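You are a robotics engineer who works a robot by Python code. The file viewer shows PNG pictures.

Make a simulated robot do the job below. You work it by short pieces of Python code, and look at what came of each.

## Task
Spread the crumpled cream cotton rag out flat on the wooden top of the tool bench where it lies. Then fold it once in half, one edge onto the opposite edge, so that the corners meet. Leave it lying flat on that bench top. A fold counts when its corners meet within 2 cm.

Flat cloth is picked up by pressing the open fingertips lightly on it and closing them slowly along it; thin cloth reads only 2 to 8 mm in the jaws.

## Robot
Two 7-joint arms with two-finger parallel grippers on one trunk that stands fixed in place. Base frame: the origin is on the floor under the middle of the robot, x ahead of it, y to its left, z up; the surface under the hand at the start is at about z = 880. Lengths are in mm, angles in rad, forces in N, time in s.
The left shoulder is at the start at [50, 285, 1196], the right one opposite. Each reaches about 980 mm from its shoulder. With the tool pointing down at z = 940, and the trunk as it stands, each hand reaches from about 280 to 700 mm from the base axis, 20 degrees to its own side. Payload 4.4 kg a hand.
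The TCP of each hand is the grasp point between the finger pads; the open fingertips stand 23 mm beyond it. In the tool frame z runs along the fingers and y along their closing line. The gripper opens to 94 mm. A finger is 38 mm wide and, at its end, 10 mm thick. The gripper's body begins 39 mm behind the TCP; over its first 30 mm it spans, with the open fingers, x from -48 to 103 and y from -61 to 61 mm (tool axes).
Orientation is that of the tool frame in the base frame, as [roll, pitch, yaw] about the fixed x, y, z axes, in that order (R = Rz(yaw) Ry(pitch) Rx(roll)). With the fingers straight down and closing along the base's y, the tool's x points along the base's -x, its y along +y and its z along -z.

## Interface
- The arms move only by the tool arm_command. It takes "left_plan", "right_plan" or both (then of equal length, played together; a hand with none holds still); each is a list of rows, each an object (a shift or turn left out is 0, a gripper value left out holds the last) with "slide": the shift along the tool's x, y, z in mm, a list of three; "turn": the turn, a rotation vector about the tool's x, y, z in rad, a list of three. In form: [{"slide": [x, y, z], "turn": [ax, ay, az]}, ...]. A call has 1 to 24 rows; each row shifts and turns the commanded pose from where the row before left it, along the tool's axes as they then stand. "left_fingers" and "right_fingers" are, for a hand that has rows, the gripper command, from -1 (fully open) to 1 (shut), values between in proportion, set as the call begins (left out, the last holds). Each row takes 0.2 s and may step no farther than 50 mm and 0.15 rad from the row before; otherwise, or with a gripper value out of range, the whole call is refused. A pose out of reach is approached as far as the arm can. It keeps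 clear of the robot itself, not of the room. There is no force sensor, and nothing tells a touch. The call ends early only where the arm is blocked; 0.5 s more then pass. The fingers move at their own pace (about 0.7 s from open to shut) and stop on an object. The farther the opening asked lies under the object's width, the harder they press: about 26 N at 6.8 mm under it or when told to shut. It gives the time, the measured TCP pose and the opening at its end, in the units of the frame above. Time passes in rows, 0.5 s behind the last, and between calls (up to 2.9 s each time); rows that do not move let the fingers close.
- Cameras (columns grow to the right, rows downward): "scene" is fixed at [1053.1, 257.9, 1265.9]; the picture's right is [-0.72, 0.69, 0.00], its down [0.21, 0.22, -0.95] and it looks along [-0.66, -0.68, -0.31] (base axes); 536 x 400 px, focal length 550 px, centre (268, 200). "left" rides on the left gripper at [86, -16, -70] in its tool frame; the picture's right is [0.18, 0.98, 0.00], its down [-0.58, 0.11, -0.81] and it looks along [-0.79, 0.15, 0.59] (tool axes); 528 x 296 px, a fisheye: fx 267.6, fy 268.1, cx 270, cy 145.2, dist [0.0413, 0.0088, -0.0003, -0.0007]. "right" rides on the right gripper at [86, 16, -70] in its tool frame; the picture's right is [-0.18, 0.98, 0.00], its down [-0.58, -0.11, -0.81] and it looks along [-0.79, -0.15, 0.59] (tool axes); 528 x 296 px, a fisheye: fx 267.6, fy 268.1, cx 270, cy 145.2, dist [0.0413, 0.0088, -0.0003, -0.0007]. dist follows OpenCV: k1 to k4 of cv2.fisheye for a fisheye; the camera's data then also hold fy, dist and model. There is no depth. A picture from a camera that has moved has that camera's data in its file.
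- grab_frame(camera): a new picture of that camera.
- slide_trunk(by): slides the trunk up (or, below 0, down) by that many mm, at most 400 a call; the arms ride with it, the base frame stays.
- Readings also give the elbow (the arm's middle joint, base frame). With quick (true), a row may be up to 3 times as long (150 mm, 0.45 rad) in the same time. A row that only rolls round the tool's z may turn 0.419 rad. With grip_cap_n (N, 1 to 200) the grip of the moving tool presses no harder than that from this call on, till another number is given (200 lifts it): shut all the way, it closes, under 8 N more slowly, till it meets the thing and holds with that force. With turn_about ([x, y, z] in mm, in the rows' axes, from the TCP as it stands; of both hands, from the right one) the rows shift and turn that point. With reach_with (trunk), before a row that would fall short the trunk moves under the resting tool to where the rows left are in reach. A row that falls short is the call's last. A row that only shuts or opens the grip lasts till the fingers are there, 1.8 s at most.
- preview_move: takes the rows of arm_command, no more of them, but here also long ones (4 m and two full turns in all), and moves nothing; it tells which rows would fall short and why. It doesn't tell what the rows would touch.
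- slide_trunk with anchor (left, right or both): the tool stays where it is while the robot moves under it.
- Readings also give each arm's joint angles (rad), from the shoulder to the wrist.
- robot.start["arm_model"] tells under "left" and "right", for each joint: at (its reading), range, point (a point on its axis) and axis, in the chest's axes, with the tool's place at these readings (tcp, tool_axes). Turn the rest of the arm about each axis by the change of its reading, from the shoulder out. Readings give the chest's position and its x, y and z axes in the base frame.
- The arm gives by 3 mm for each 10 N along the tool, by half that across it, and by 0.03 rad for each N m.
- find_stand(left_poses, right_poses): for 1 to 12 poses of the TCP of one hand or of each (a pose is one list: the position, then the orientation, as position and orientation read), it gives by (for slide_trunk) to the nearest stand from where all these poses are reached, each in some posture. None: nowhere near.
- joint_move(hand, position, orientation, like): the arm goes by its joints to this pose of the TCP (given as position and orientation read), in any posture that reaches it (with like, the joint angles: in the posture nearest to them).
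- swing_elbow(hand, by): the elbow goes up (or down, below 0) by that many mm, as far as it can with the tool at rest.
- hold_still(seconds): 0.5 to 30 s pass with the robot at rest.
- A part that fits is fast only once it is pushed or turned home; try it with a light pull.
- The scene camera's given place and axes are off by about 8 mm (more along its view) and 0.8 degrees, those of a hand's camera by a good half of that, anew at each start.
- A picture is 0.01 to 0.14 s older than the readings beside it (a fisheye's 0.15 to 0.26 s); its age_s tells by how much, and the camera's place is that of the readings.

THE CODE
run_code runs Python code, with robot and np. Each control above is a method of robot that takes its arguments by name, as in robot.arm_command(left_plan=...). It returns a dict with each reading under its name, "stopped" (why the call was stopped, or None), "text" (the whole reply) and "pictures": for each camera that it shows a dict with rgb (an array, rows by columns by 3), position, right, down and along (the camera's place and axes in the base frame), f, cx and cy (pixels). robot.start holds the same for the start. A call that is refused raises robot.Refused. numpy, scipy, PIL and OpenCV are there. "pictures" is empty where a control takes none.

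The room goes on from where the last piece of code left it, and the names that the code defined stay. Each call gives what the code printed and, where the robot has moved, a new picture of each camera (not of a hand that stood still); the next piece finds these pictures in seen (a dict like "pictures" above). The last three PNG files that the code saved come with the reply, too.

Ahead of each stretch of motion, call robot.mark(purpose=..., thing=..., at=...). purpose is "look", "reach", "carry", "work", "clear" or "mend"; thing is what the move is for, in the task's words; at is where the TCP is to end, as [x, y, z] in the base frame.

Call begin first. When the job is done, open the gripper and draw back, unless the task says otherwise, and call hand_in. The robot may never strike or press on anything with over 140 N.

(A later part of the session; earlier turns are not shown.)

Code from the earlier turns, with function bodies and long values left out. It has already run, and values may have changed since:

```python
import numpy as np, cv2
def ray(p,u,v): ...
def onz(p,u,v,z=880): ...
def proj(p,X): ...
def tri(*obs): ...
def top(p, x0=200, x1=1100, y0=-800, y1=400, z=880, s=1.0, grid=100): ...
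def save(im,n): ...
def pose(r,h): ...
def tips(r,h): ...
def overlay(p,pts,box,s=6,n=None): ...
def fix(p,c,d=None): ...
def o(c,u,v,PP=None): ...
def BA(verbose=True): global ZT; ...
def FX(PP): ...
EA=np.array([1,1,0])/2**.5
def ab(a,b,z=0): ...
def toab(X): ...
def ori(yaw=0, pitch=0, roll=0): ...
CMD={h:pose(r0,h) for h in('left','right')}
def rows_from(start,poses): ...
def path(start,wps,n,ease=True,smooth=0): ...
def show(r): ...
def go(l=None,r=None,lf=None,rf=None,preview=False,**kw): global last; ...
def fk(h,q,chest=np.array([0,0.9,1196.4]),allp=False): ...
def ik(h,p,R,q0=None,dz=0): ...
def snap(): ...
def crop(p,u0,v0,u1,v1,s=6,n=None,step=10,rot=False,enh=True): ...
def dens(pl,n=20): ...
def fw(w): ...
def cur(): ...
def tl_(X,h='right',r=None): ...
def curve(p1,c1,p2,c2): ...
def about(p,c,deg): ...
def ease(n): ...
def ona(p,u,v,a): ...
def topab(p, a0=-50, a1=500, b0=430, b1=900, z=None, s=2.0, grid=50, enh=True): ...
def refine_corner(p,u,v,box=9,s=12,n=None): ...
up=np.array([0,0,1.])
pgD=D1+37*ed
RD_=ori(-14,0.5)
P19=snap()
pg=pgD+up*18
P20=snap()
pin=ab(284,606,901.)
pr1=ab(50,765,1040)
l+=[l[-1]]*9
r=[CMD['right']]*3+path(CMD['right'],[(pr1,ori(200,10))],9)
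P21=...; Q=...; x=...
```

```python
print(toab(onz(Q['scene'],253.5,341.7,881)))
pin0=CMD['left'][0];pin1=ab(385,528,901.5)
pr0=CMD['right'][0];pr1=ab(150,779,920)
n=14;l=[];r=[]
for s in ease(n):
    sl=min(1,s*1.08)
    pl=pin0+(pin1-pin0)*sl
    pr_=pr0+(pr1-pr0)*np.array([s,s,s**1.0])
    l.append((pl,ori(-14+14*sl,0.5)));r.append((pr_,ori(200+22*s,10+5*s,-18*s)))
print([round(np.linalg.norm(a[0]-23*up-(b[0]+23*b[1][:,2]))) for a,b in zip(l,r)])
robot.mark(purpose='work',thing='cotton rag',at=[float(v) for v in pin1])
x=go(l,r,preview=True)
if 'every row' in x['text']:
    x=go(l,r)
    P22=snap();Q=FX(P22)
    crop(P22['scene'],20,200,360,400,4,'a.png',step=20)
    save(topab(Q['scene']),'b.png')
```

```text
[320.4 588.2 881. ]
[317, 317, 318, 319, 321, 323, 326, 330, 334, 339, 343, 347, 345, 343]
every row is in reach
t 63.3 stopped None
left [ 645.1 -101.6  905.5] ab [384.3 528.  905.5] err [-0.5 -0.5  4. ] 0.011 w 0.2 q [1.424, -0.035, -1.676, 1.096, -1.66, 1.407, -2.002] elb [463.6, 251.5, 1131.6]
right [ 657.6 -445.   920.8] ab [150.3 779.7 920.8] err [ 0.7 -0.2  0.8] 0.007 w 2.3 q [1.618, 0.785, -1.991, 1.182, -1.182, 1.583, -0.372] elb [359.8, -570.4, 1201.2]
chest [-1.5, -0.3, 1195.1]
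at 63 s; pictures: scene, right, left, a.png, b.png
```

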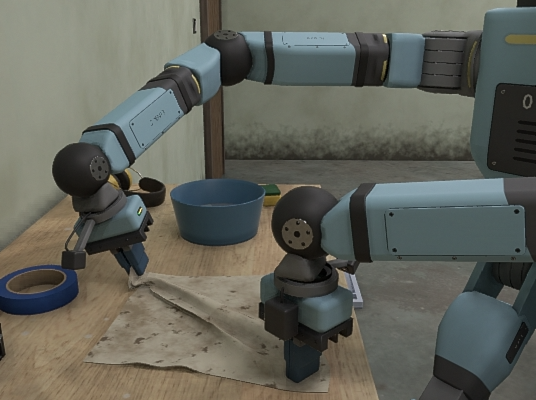

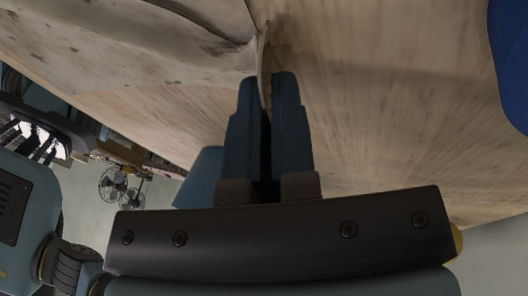

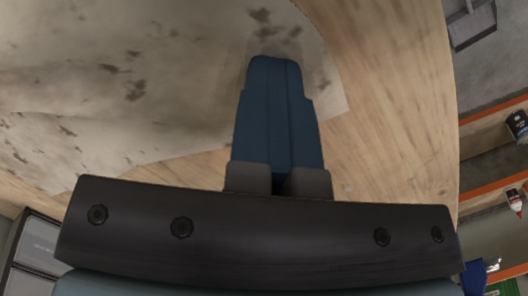

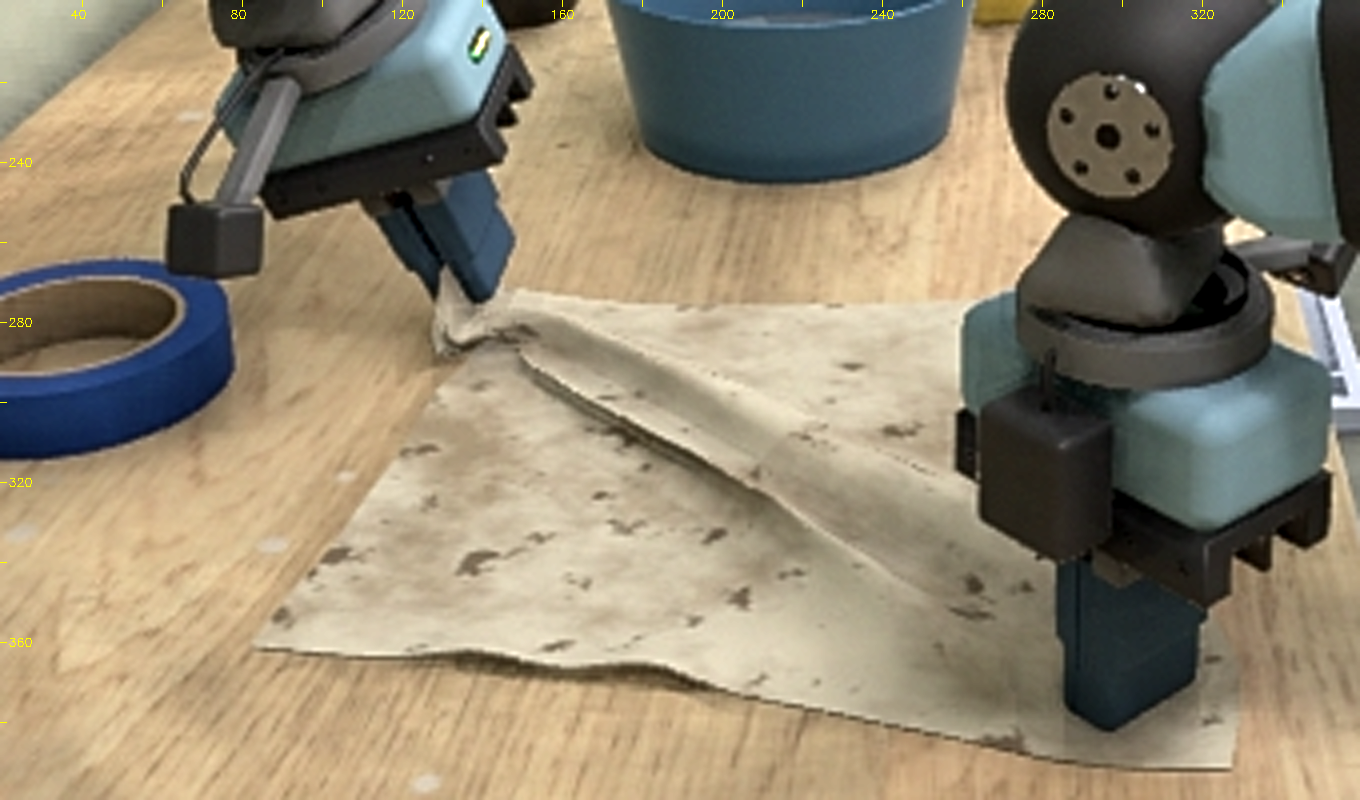

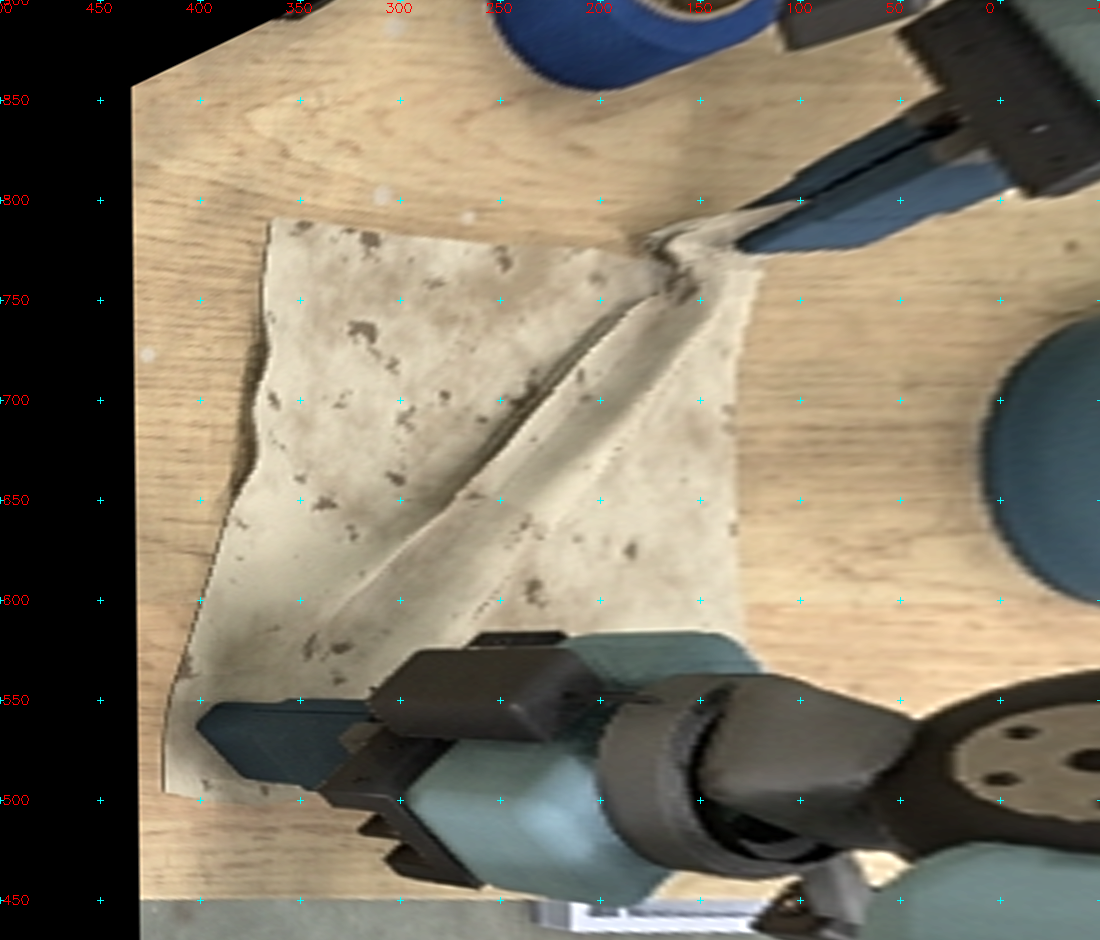

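```python
crop(P22['right'],100,0,340,140,6,'a.png',rot=True,step=10)
crop(P22['scene'],105,255,205,325,12,'b.png')
crop(P21['scene'],115,165,195,245,12,'c.png')
```

```text
at 63 s; pictures: a.png, b.png, c.png
```

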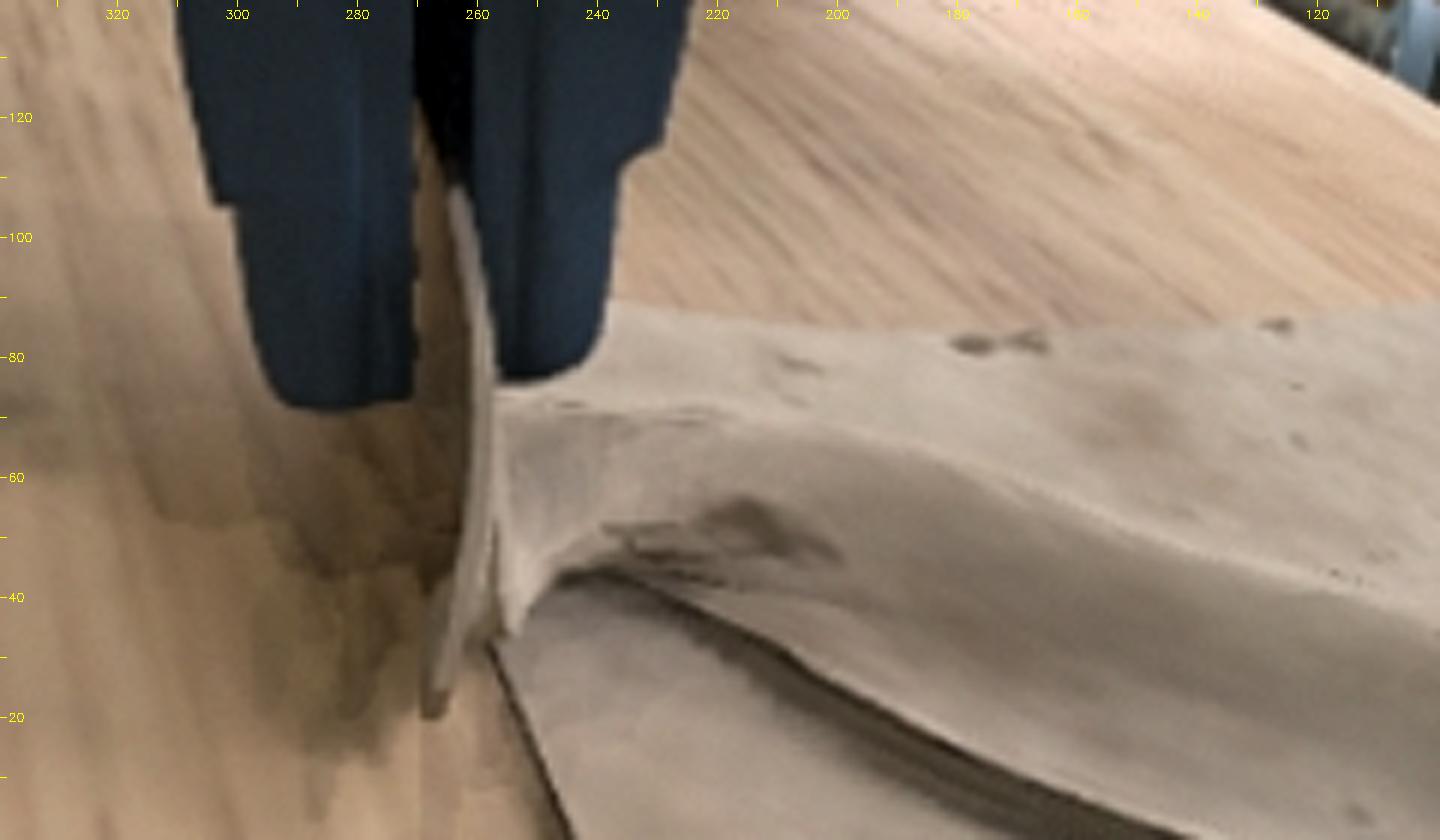

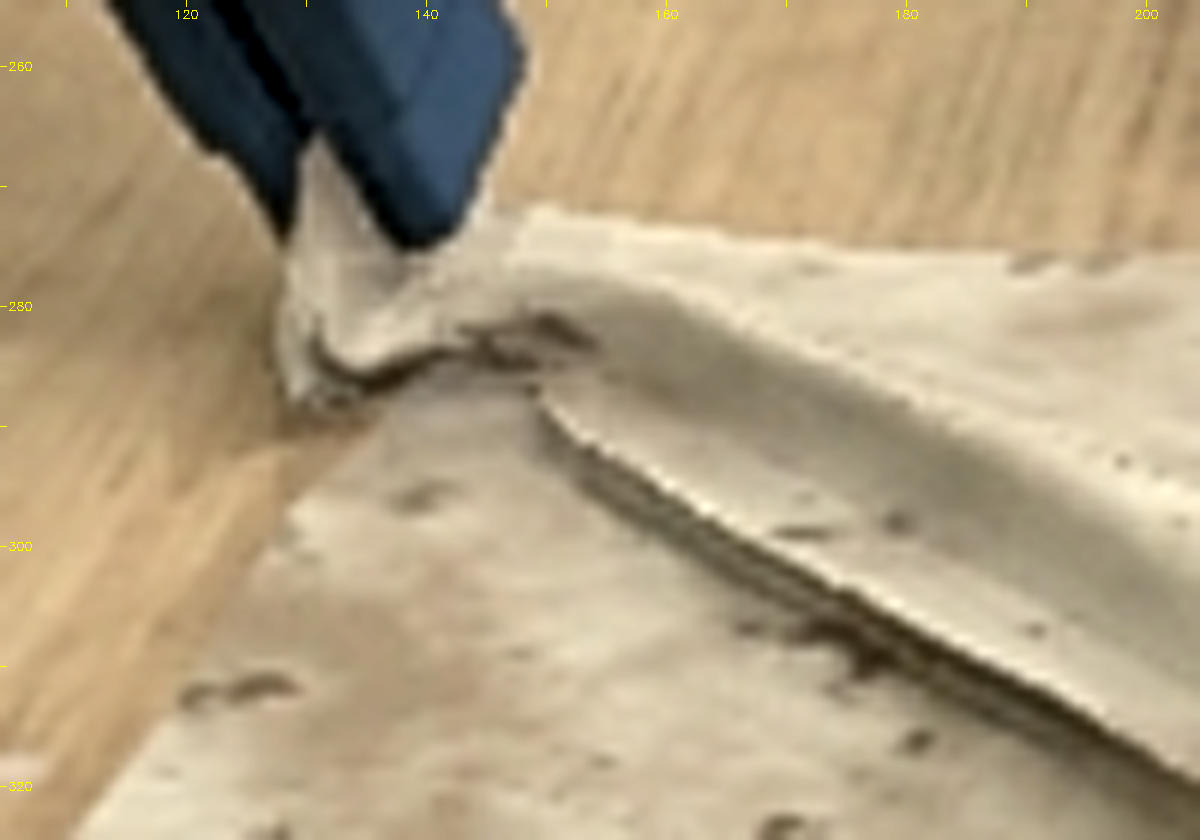

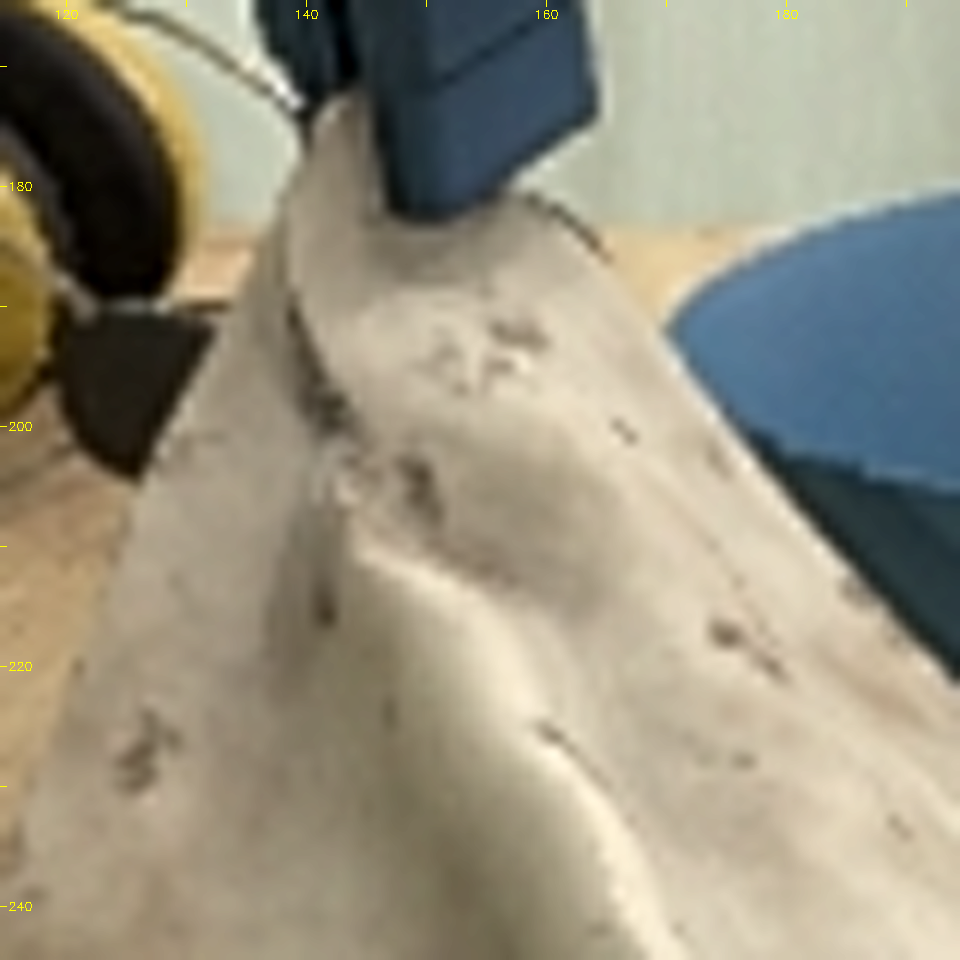

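```python
robot.mark(purpose='clear',thing='cotton rag',at=[float(v) for v in ab(330,755,965)])
r=[CMD['right']]*2+path(CMD['right'],[(CMD['right'][0]+ab(5,6,45),ori(226,12,-14)),(ab(230,770,985),ori(250,5,-5)),(ab(330,755,965),ori(285,0))],12)
l=[CMD['left']]*3+path(CMD['left'],[(CMD['left'][0]+ab(-8,0,35),ori(0,0)),(ab(270,520,975),ori(-15,0)),(ab(165,520,965),ori(-35,3))],11)
x=go(l,r,preview=True)
if 'every row' in x['text']:
    x=go(l,r,rf=fw(26))
    P23=snap();Q=FX(P23)
    crop(P23['scene'],20,200,360,400,4,'a.png',step=20)
    save(topab(Q['scene']),'b.png')
```

```text
every row is in reach
t 67.4 stopped None
left [ 484.1 -251.6  964.8] ab [164.4 520.2 964.8] err [-0.3 -0.6 -0.2] 0.006 w 0.2 q [1.494, -0.278, -1.662, 1.26, -1.66, 1.454, -2.204] elb [444.9, 150.7, 1165.4]
right [ 769.1 -301.2  965.8] ab [330.9 756.8 965.8] err [ 1.9 -0.7  0.8] 0.005 w 26.0 q [1.625, 0.534, -1.868, 1.094, -1.405, 1.349, -1.297] elb [420.9, -484.0, 1213.9]
chest [-1.2, 0.7, 1197.3]
at 67 s; pictures: scene, right, left, a.png, b.png
```

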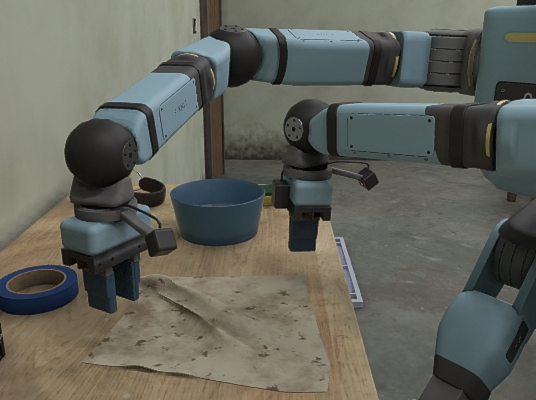

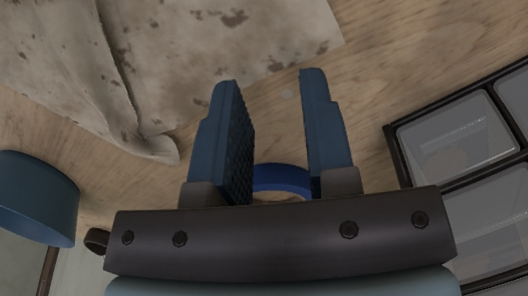

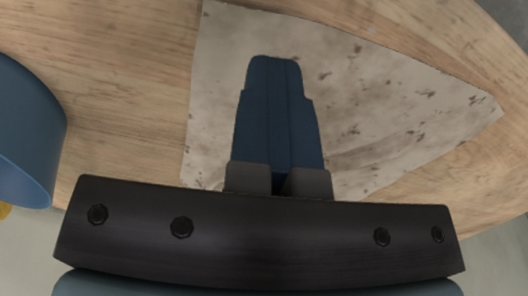

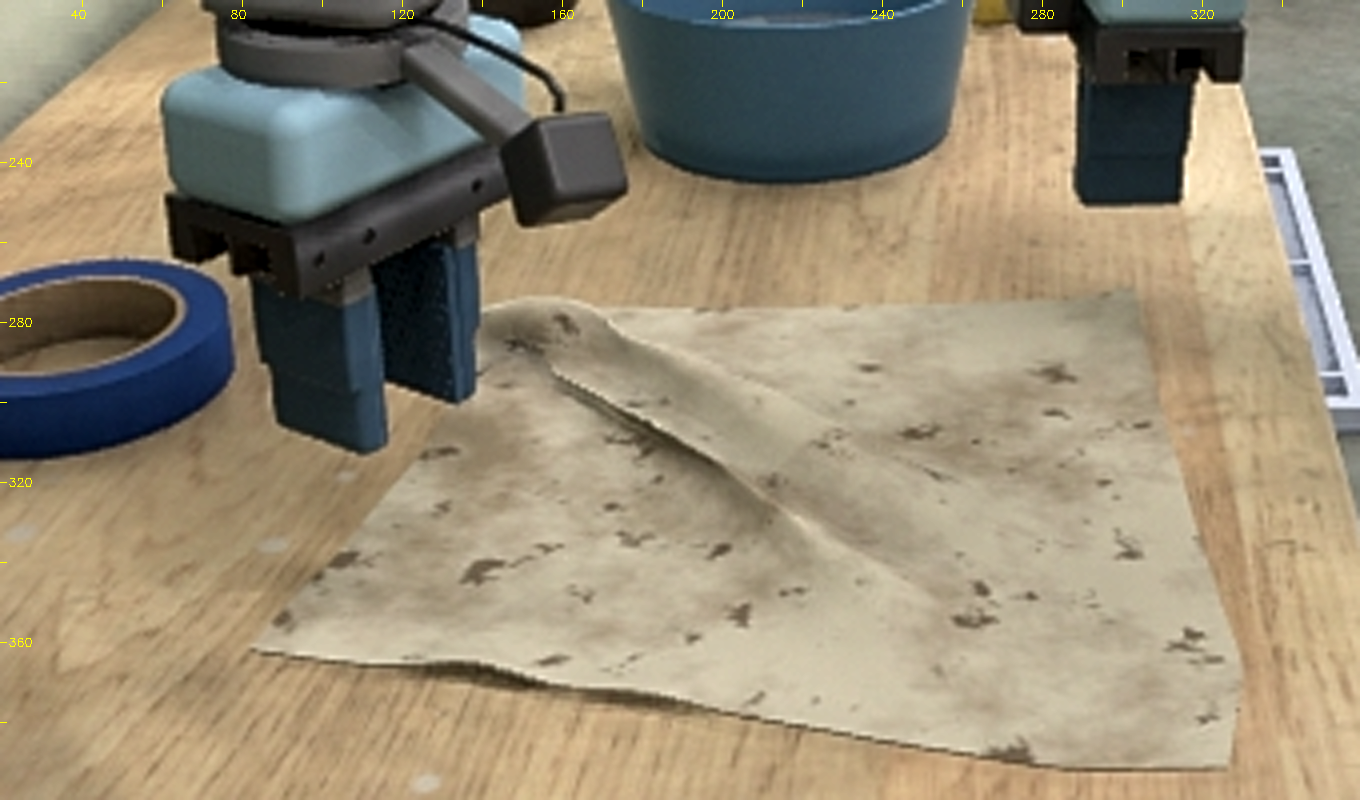

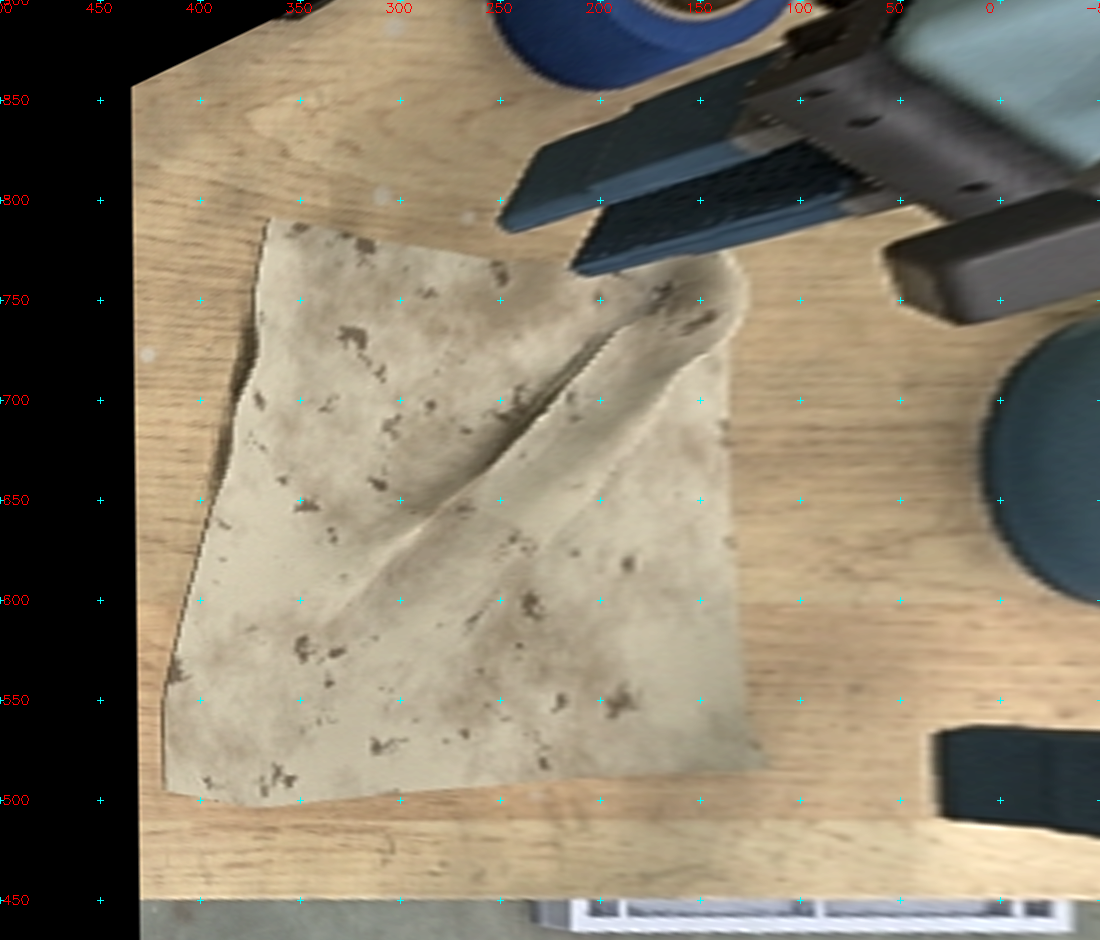

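```python
crop(P23['right'],0,0,360,200,4,'c.png',rot=True,step=20)
pl0,pl1=ab(150,545,902),ab(150,533,902)
pr0,pr1=ab(335,757,902),ab(388,769,902)
Rl,Rr2=ori(-45,1),ori(290,0)
robot.mark(purpose='work',thing='cotton rag',at=[float(v) for v in pr1])
l=path(CMD['left'],[(pl0+up*15,Rl)],3)+path((pl0+up*15,Rl),[(pl0,Rl)],2,ease=False)+[(pl0,Rl)]+path((pl0,Rl),[(pl1,Rl)],7)
r=path(CMD['right'],[(pr0+up*15,Rr2)],3)+path((pr0+up*15,Rr2),[(pr0,Rr2)],2,ease=False)+[(pr0,Rr2)]+path((pr0,Rr2),[(pr1,Rr2)],7)
x=go(l,r,preview=True)
if 'every row' in x['text']:
    x=go(l,r)
    P24=snap();Q=FX(P24)
    crop(P24['scene'],20,200,360,400,4,'a.png',step=20)
    crop(P24['right'],0,0,360,200,4,'b.png',rot=True,step=20)
```

```text
every row is in reach
t 70.4 stopped None
left [ 482.6 -272.9  905.9] ab [148.3 534.2 905.9] err [-0.4 -2.1  3.9] 0.006 w 0.2 q [1.41, -0.349, -1.731, 1.131, -1.677, 1.398, -2.428] elb [431.4, 122.5, 1132.6]
right [ 817.5 -268.8  904.4] ab [388.  768.1 904.4] err [-0.6  0.6  2.4] 0.003 w 26.1 q [1.497, 0.33, -1.84, 0.744, -1.401, 1.321, -1.518] elb [452.5, -404.9, 1162.4]
chest [-0.6, -0.5, 1195.6]
at 70 s; pictures: scene, right, left, c.png, a.png, b.png
```

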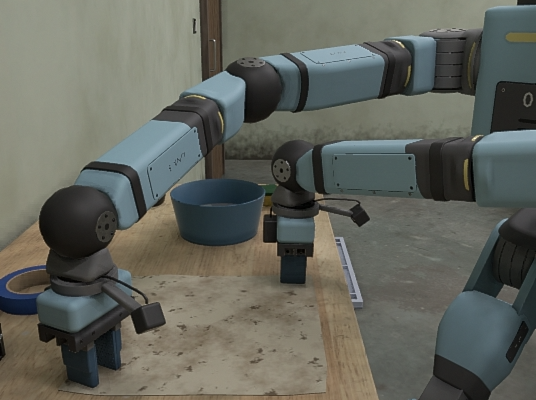

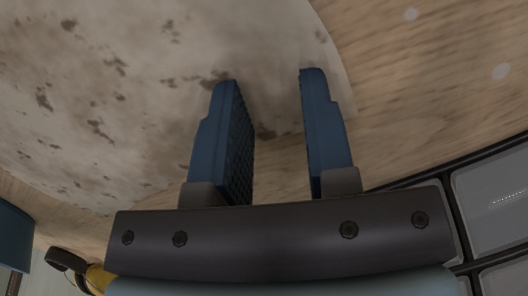

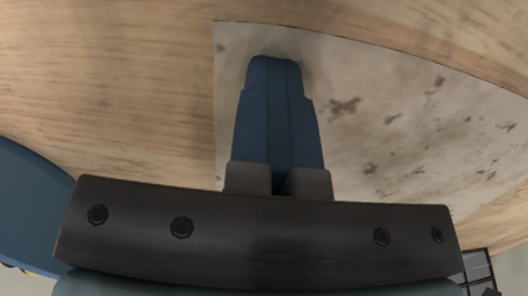

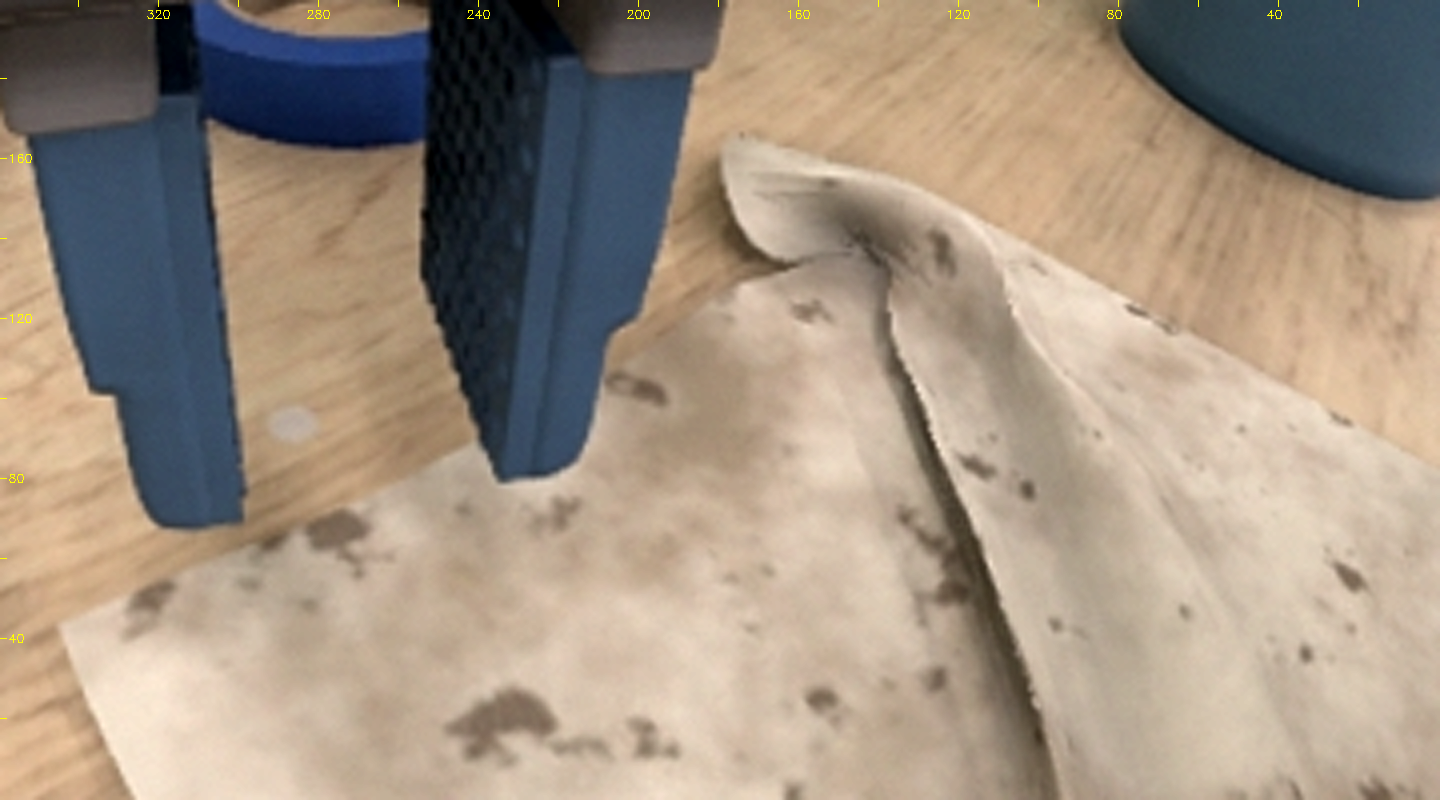

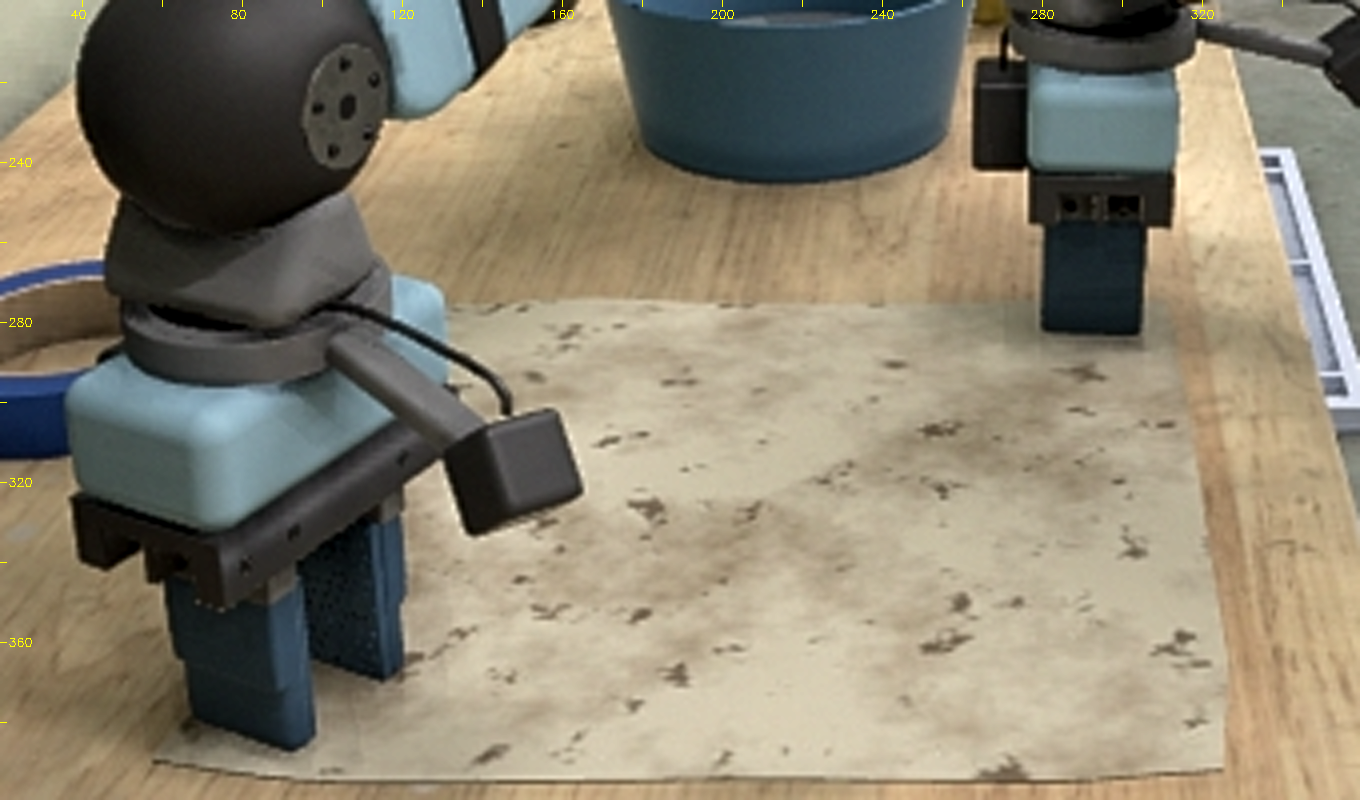

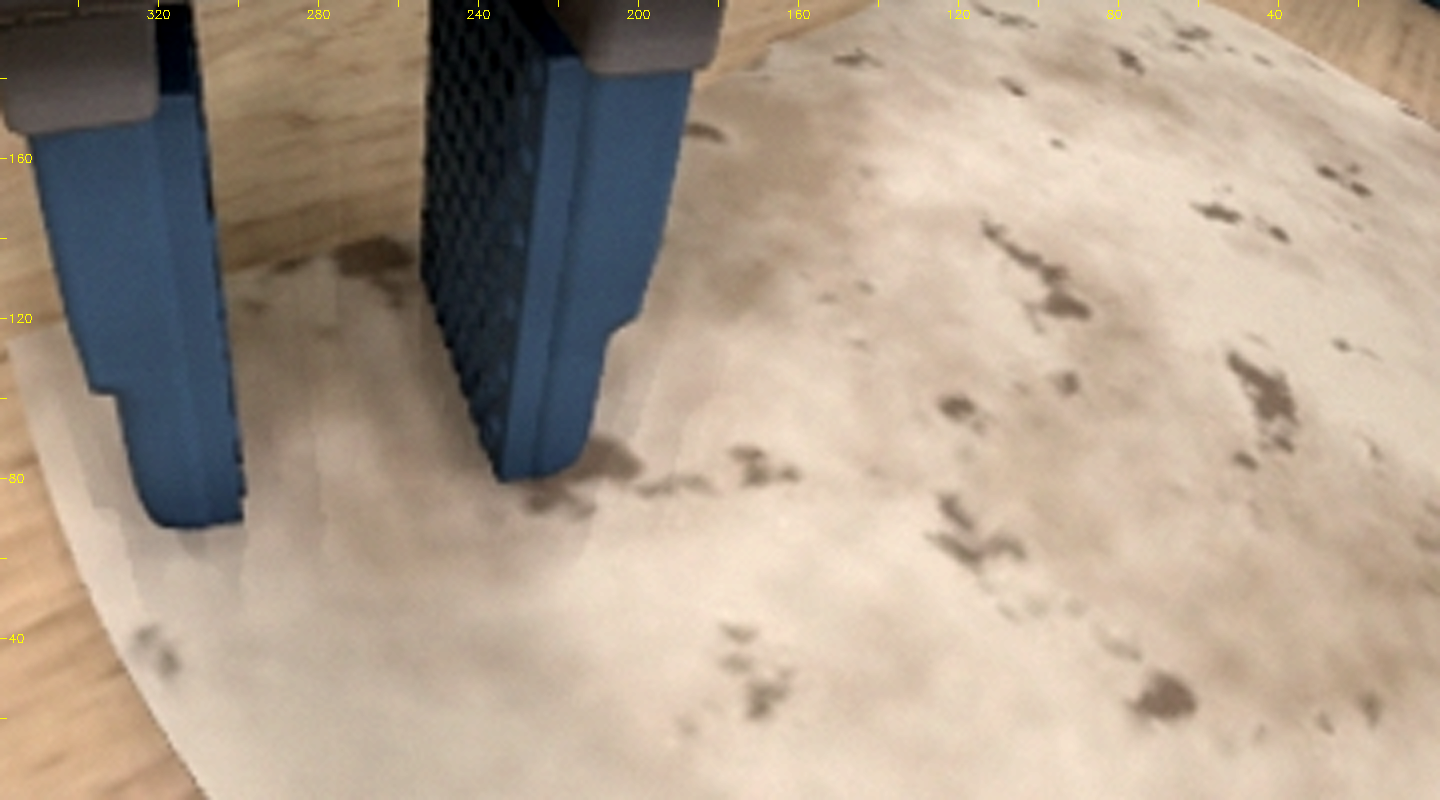

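```python
robot.mark(purpose='clear',thing='cotton rag',at=[float(v) for v in ab(270,520,985)])
l=path(CMD['left'],[(CMD['left'][0]+up*28,Rl)],2,ease=False);r=path(CMD['right'],[(CMD['right'][0]+up*28,Rr2)],2,ease=False)
x=go(l,r)
l=path(CMD['left'],[(ab(190,522,975),ori(-45,0)),(ab(270,515,990),ori(-45,0))],6)
r=path(CMD['right'],[(ab(350,770,975),ori(300,0)),(ab(270,770,990),ori(315,0))],6)
x=go(l,r,preview=True)
if 'every row' in x['text']:
    x=go(l,r,lf=-1,rf=-1)
    robot.hold_still(seconds=1.5)
    P25=snap();Q=FX(P25)
    crop(P25['scene'],20,200,360,400,4,'a.png',step=20)
    save(topab(Q['scene']),'b.png');save(topab(Q['left']),'c.png')
```

```text
t 71.3 stopped None
left [ 482.2 -271.2  928.8] ab [149.2 532.7 928.8] err [-0.8 -0.4 -1.2] 0.006 w 0.2 q [1.445, -0.344, -1.705, 1.154, -1.658, 1.426, -2.417] elb [435.2, 126.8, 1143.5]
right [ 819.7 -268.2  929.8] ab [390.  769.3 929.8] err [ 1.6  1.2 -0.2] 0.005 w 26.2 q [1.531, 0.344, -1.831, 0.771, -1.398, 1.351, -1.506] elb [452.4, -408.8, 1175.5]
chest [1.1, 0.4, 1196.8]
every row is in reach
t 73.1 stopped None
left [ 555.3 -174.6  989.1] ab [269.2 516.1 989.1] err [ 0.2 -1.4 -0.9] 0.005 w 94.2 q [1.524, -0.12, -1.625, 1.269, -1.599, 1.511, -2.539] elb [462.6, 213.7, 1178.4]
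right [ 735.3 -352.7  989.3] ab [270.5 769.3 989.3] err [-0.1  0.9 -0.7] 0.006 w 93.5 q [1.669, 0.688, -1.855, 1.248, -1.429, 1.382, -1.82] elb [388.8, -536.3, 1226.2]
chest [1.0, 0.3, 1196.6]
at 75 s; pictures: scene, right, left, a.png, b.png, c.png
```

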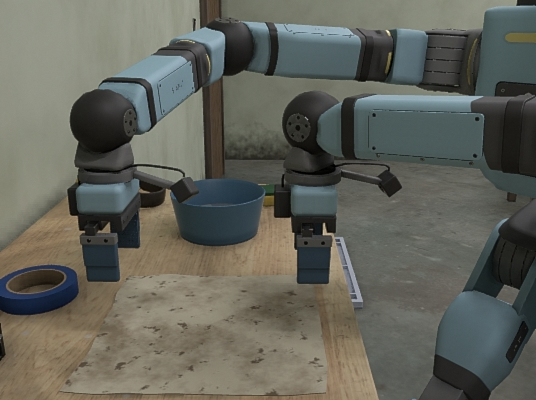

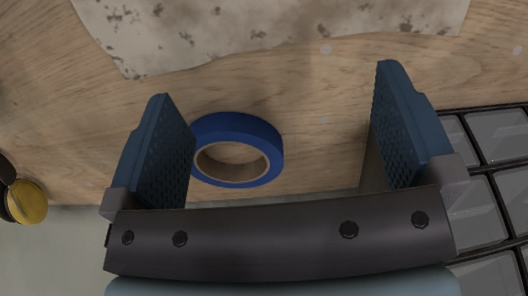

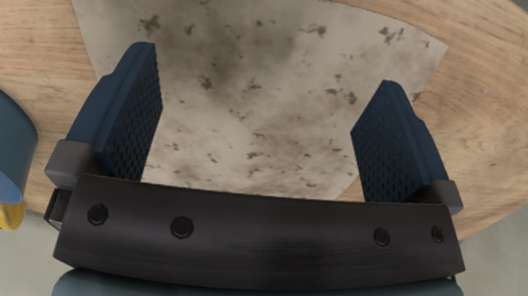

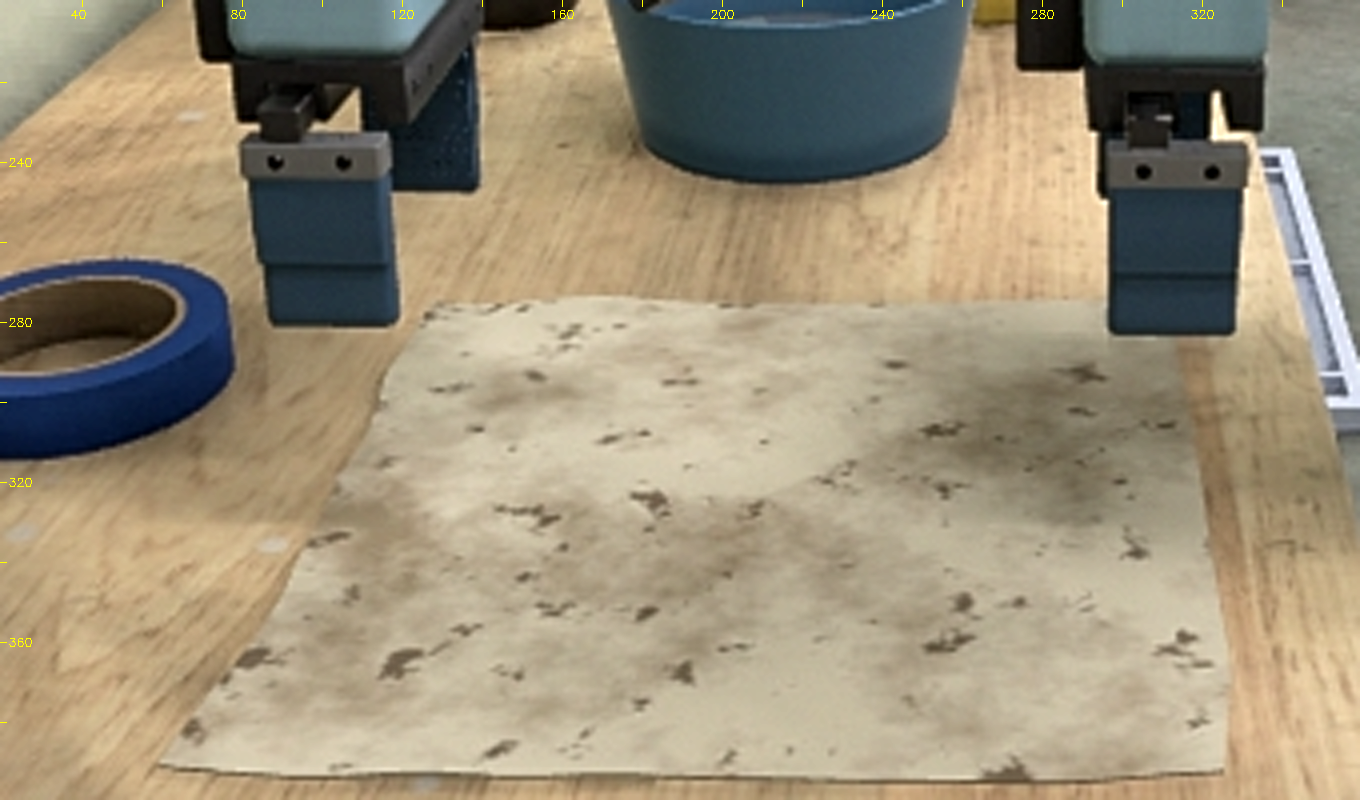

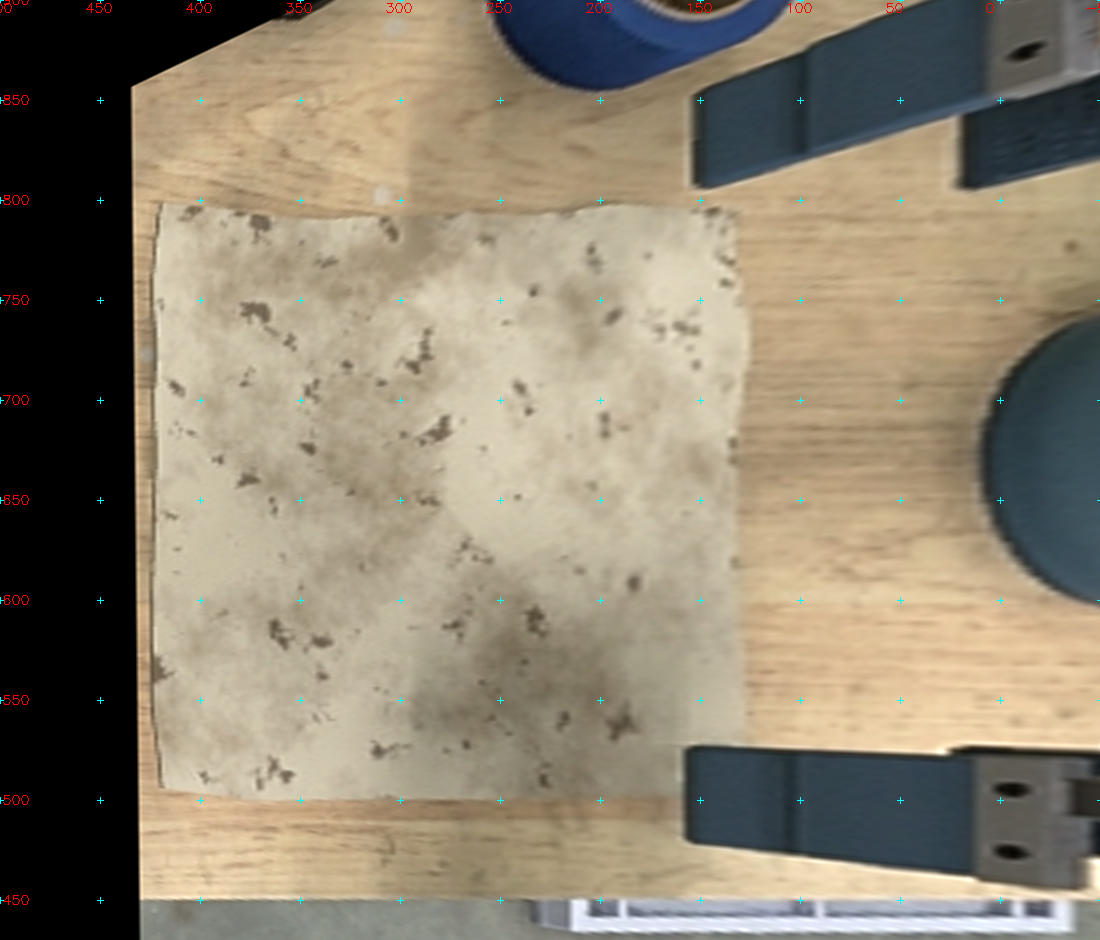

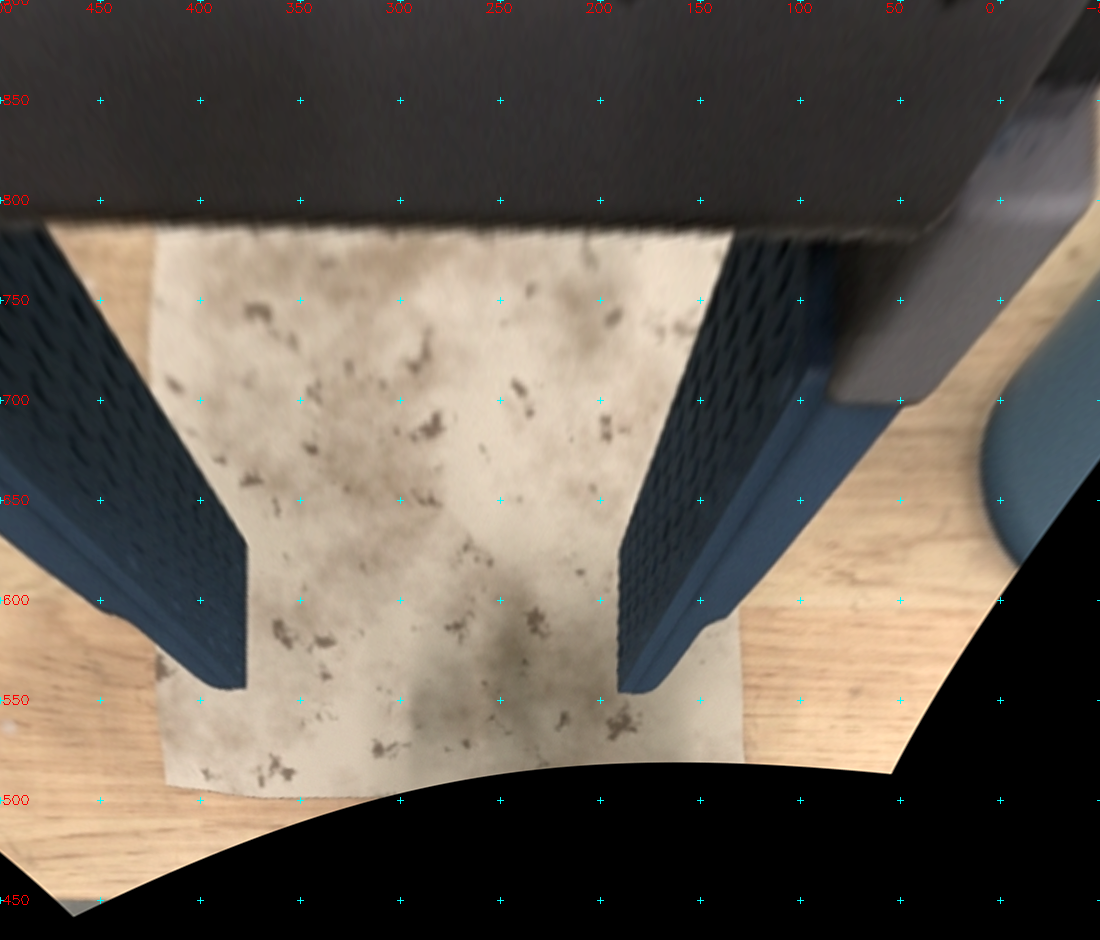

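```python
cs={'A':[onz(Q['scene'],60,391,881),onz(Q['right'],458.5,36,881)],'B':[onz(Q['scene'],125.5,275.5,881),onz(Q['right'],123.5,79,881)],'D':[onz(Q['scene'],325.5,392.5,881),onz(Q['left'],449,46,881)],'C':[onz(FX(P24)['left'],213,20,881)]}
for k,v in cs.items(): print(k,[toab(X) for X in v])
save(topab(Q['right'],50,500,700,900,s=3),'c.png')
aN=(np.mean([X@EA for X in cs['C']])+np.mean([X@EA for X in cs['D']]))/2
aF=(np.mean([X@EA for X in cs['A']])+np.mean([X@EA for X in cs['B']]))/2
print(aN,aF)
```

```text
A [array([419.6, 796.9, 881. ]), array([419.8, 798.4, 881. ])]
B [array([133.1, 798.9, 881. ]), array([129.7, 793.6, 881. ])]
D [array([419.2, 506. , 881. ]), array([417.5, 507.5, 881. ])]
C [array([125.6, 503.8, 881. ])]
271.99400109654897 275.5278674080707
at 75 s; pictures: c.png
```

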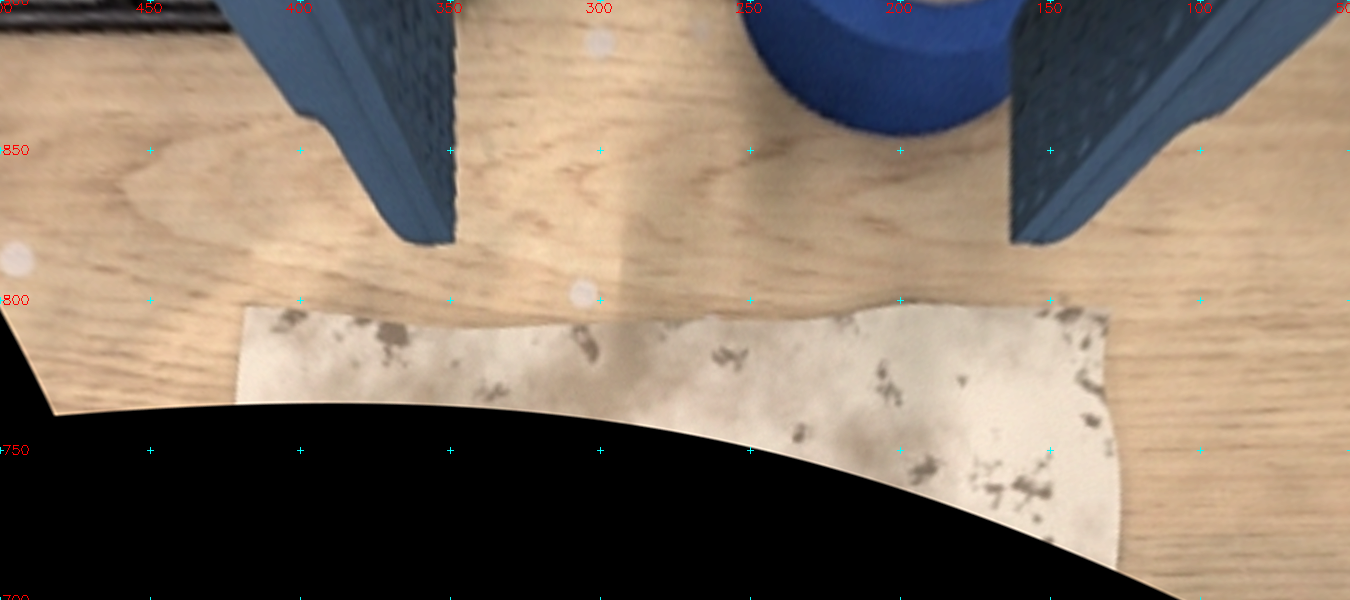

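```python
pl0,pr0=ab(274,522.5,902),ab(275.5,770.5,902)
Rl,Rr2=ori(-45,0),ori(315,0)
robot.mark(purpose='reach',thing='middle line of the cotton rag',at=[float(v) for v in pl0])
l=path(CMD['left'],[(pl0+up*16,Rl)],4)+path((pl0+up*16,Rl),[(pl0,Rl)],2,ease=False)
r=path(CMD['right'],[(pr0+up*16,Rr2)],4)+path((pr0+up*16,Rr2),[(pr0,Rr2)],2,ease=False)
x=go(l,r)
x=go([CMD['left']]*10,[CMD['right']]*10,lf=1,rf=1,grip_cap_n=7)
P26=snap();Q=FX(P26)
crop(P26['scene'],20,200,360,400,4,'a.png',step=20)
```

```text
t 76.1 stopped None
left [ 563.4 -175.7  904.7] ab [274.1 522.6 904.7] err [0.2 0.  2.7] 0.004 w 94.2 q [1.419, -0.145, -1.707, 1.187, -1.669, 1.41, -2.581] elb [458.9, 203.5, 1130.5]
right [ 739.7 -349.8  905.1] ab [275.7 770.4 905.1] err [0.1 0.2 3.1] 0.005 w 93.6 q [1.553, 0.641, -1.888, 1.171, -1.456, 1.262, -1.841] elb [398.7, -519.4, 1185.8]
chest [-1.7, 1.4, 1196.9]
t 83.4 stopped None
left [ 562.1 -177.1  905. ] ab [272.2 522.7 905. ] err [-1.1 -1.4  3. ] 0.006 w 9.2 q [1.421, -0.145, -1.707, 1.19, -1.67, 1.408, -2.578] elb [458.9, 203.5, 1130.5]
right [ 739.8 -348.6  904.8] ab [276.6 769.6 904.8] err [0.2 1.4 2.8] 0.006 w 3.3 q [1.553, 0.639, -1.887, 1.169, -1.459, 1.265, -1.838] elb [398.6, -521.2, 1184.6]
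chest [-1.8, 1.4, 1196.6]
at 84 s; pictures: scene, right, left, a.png
```

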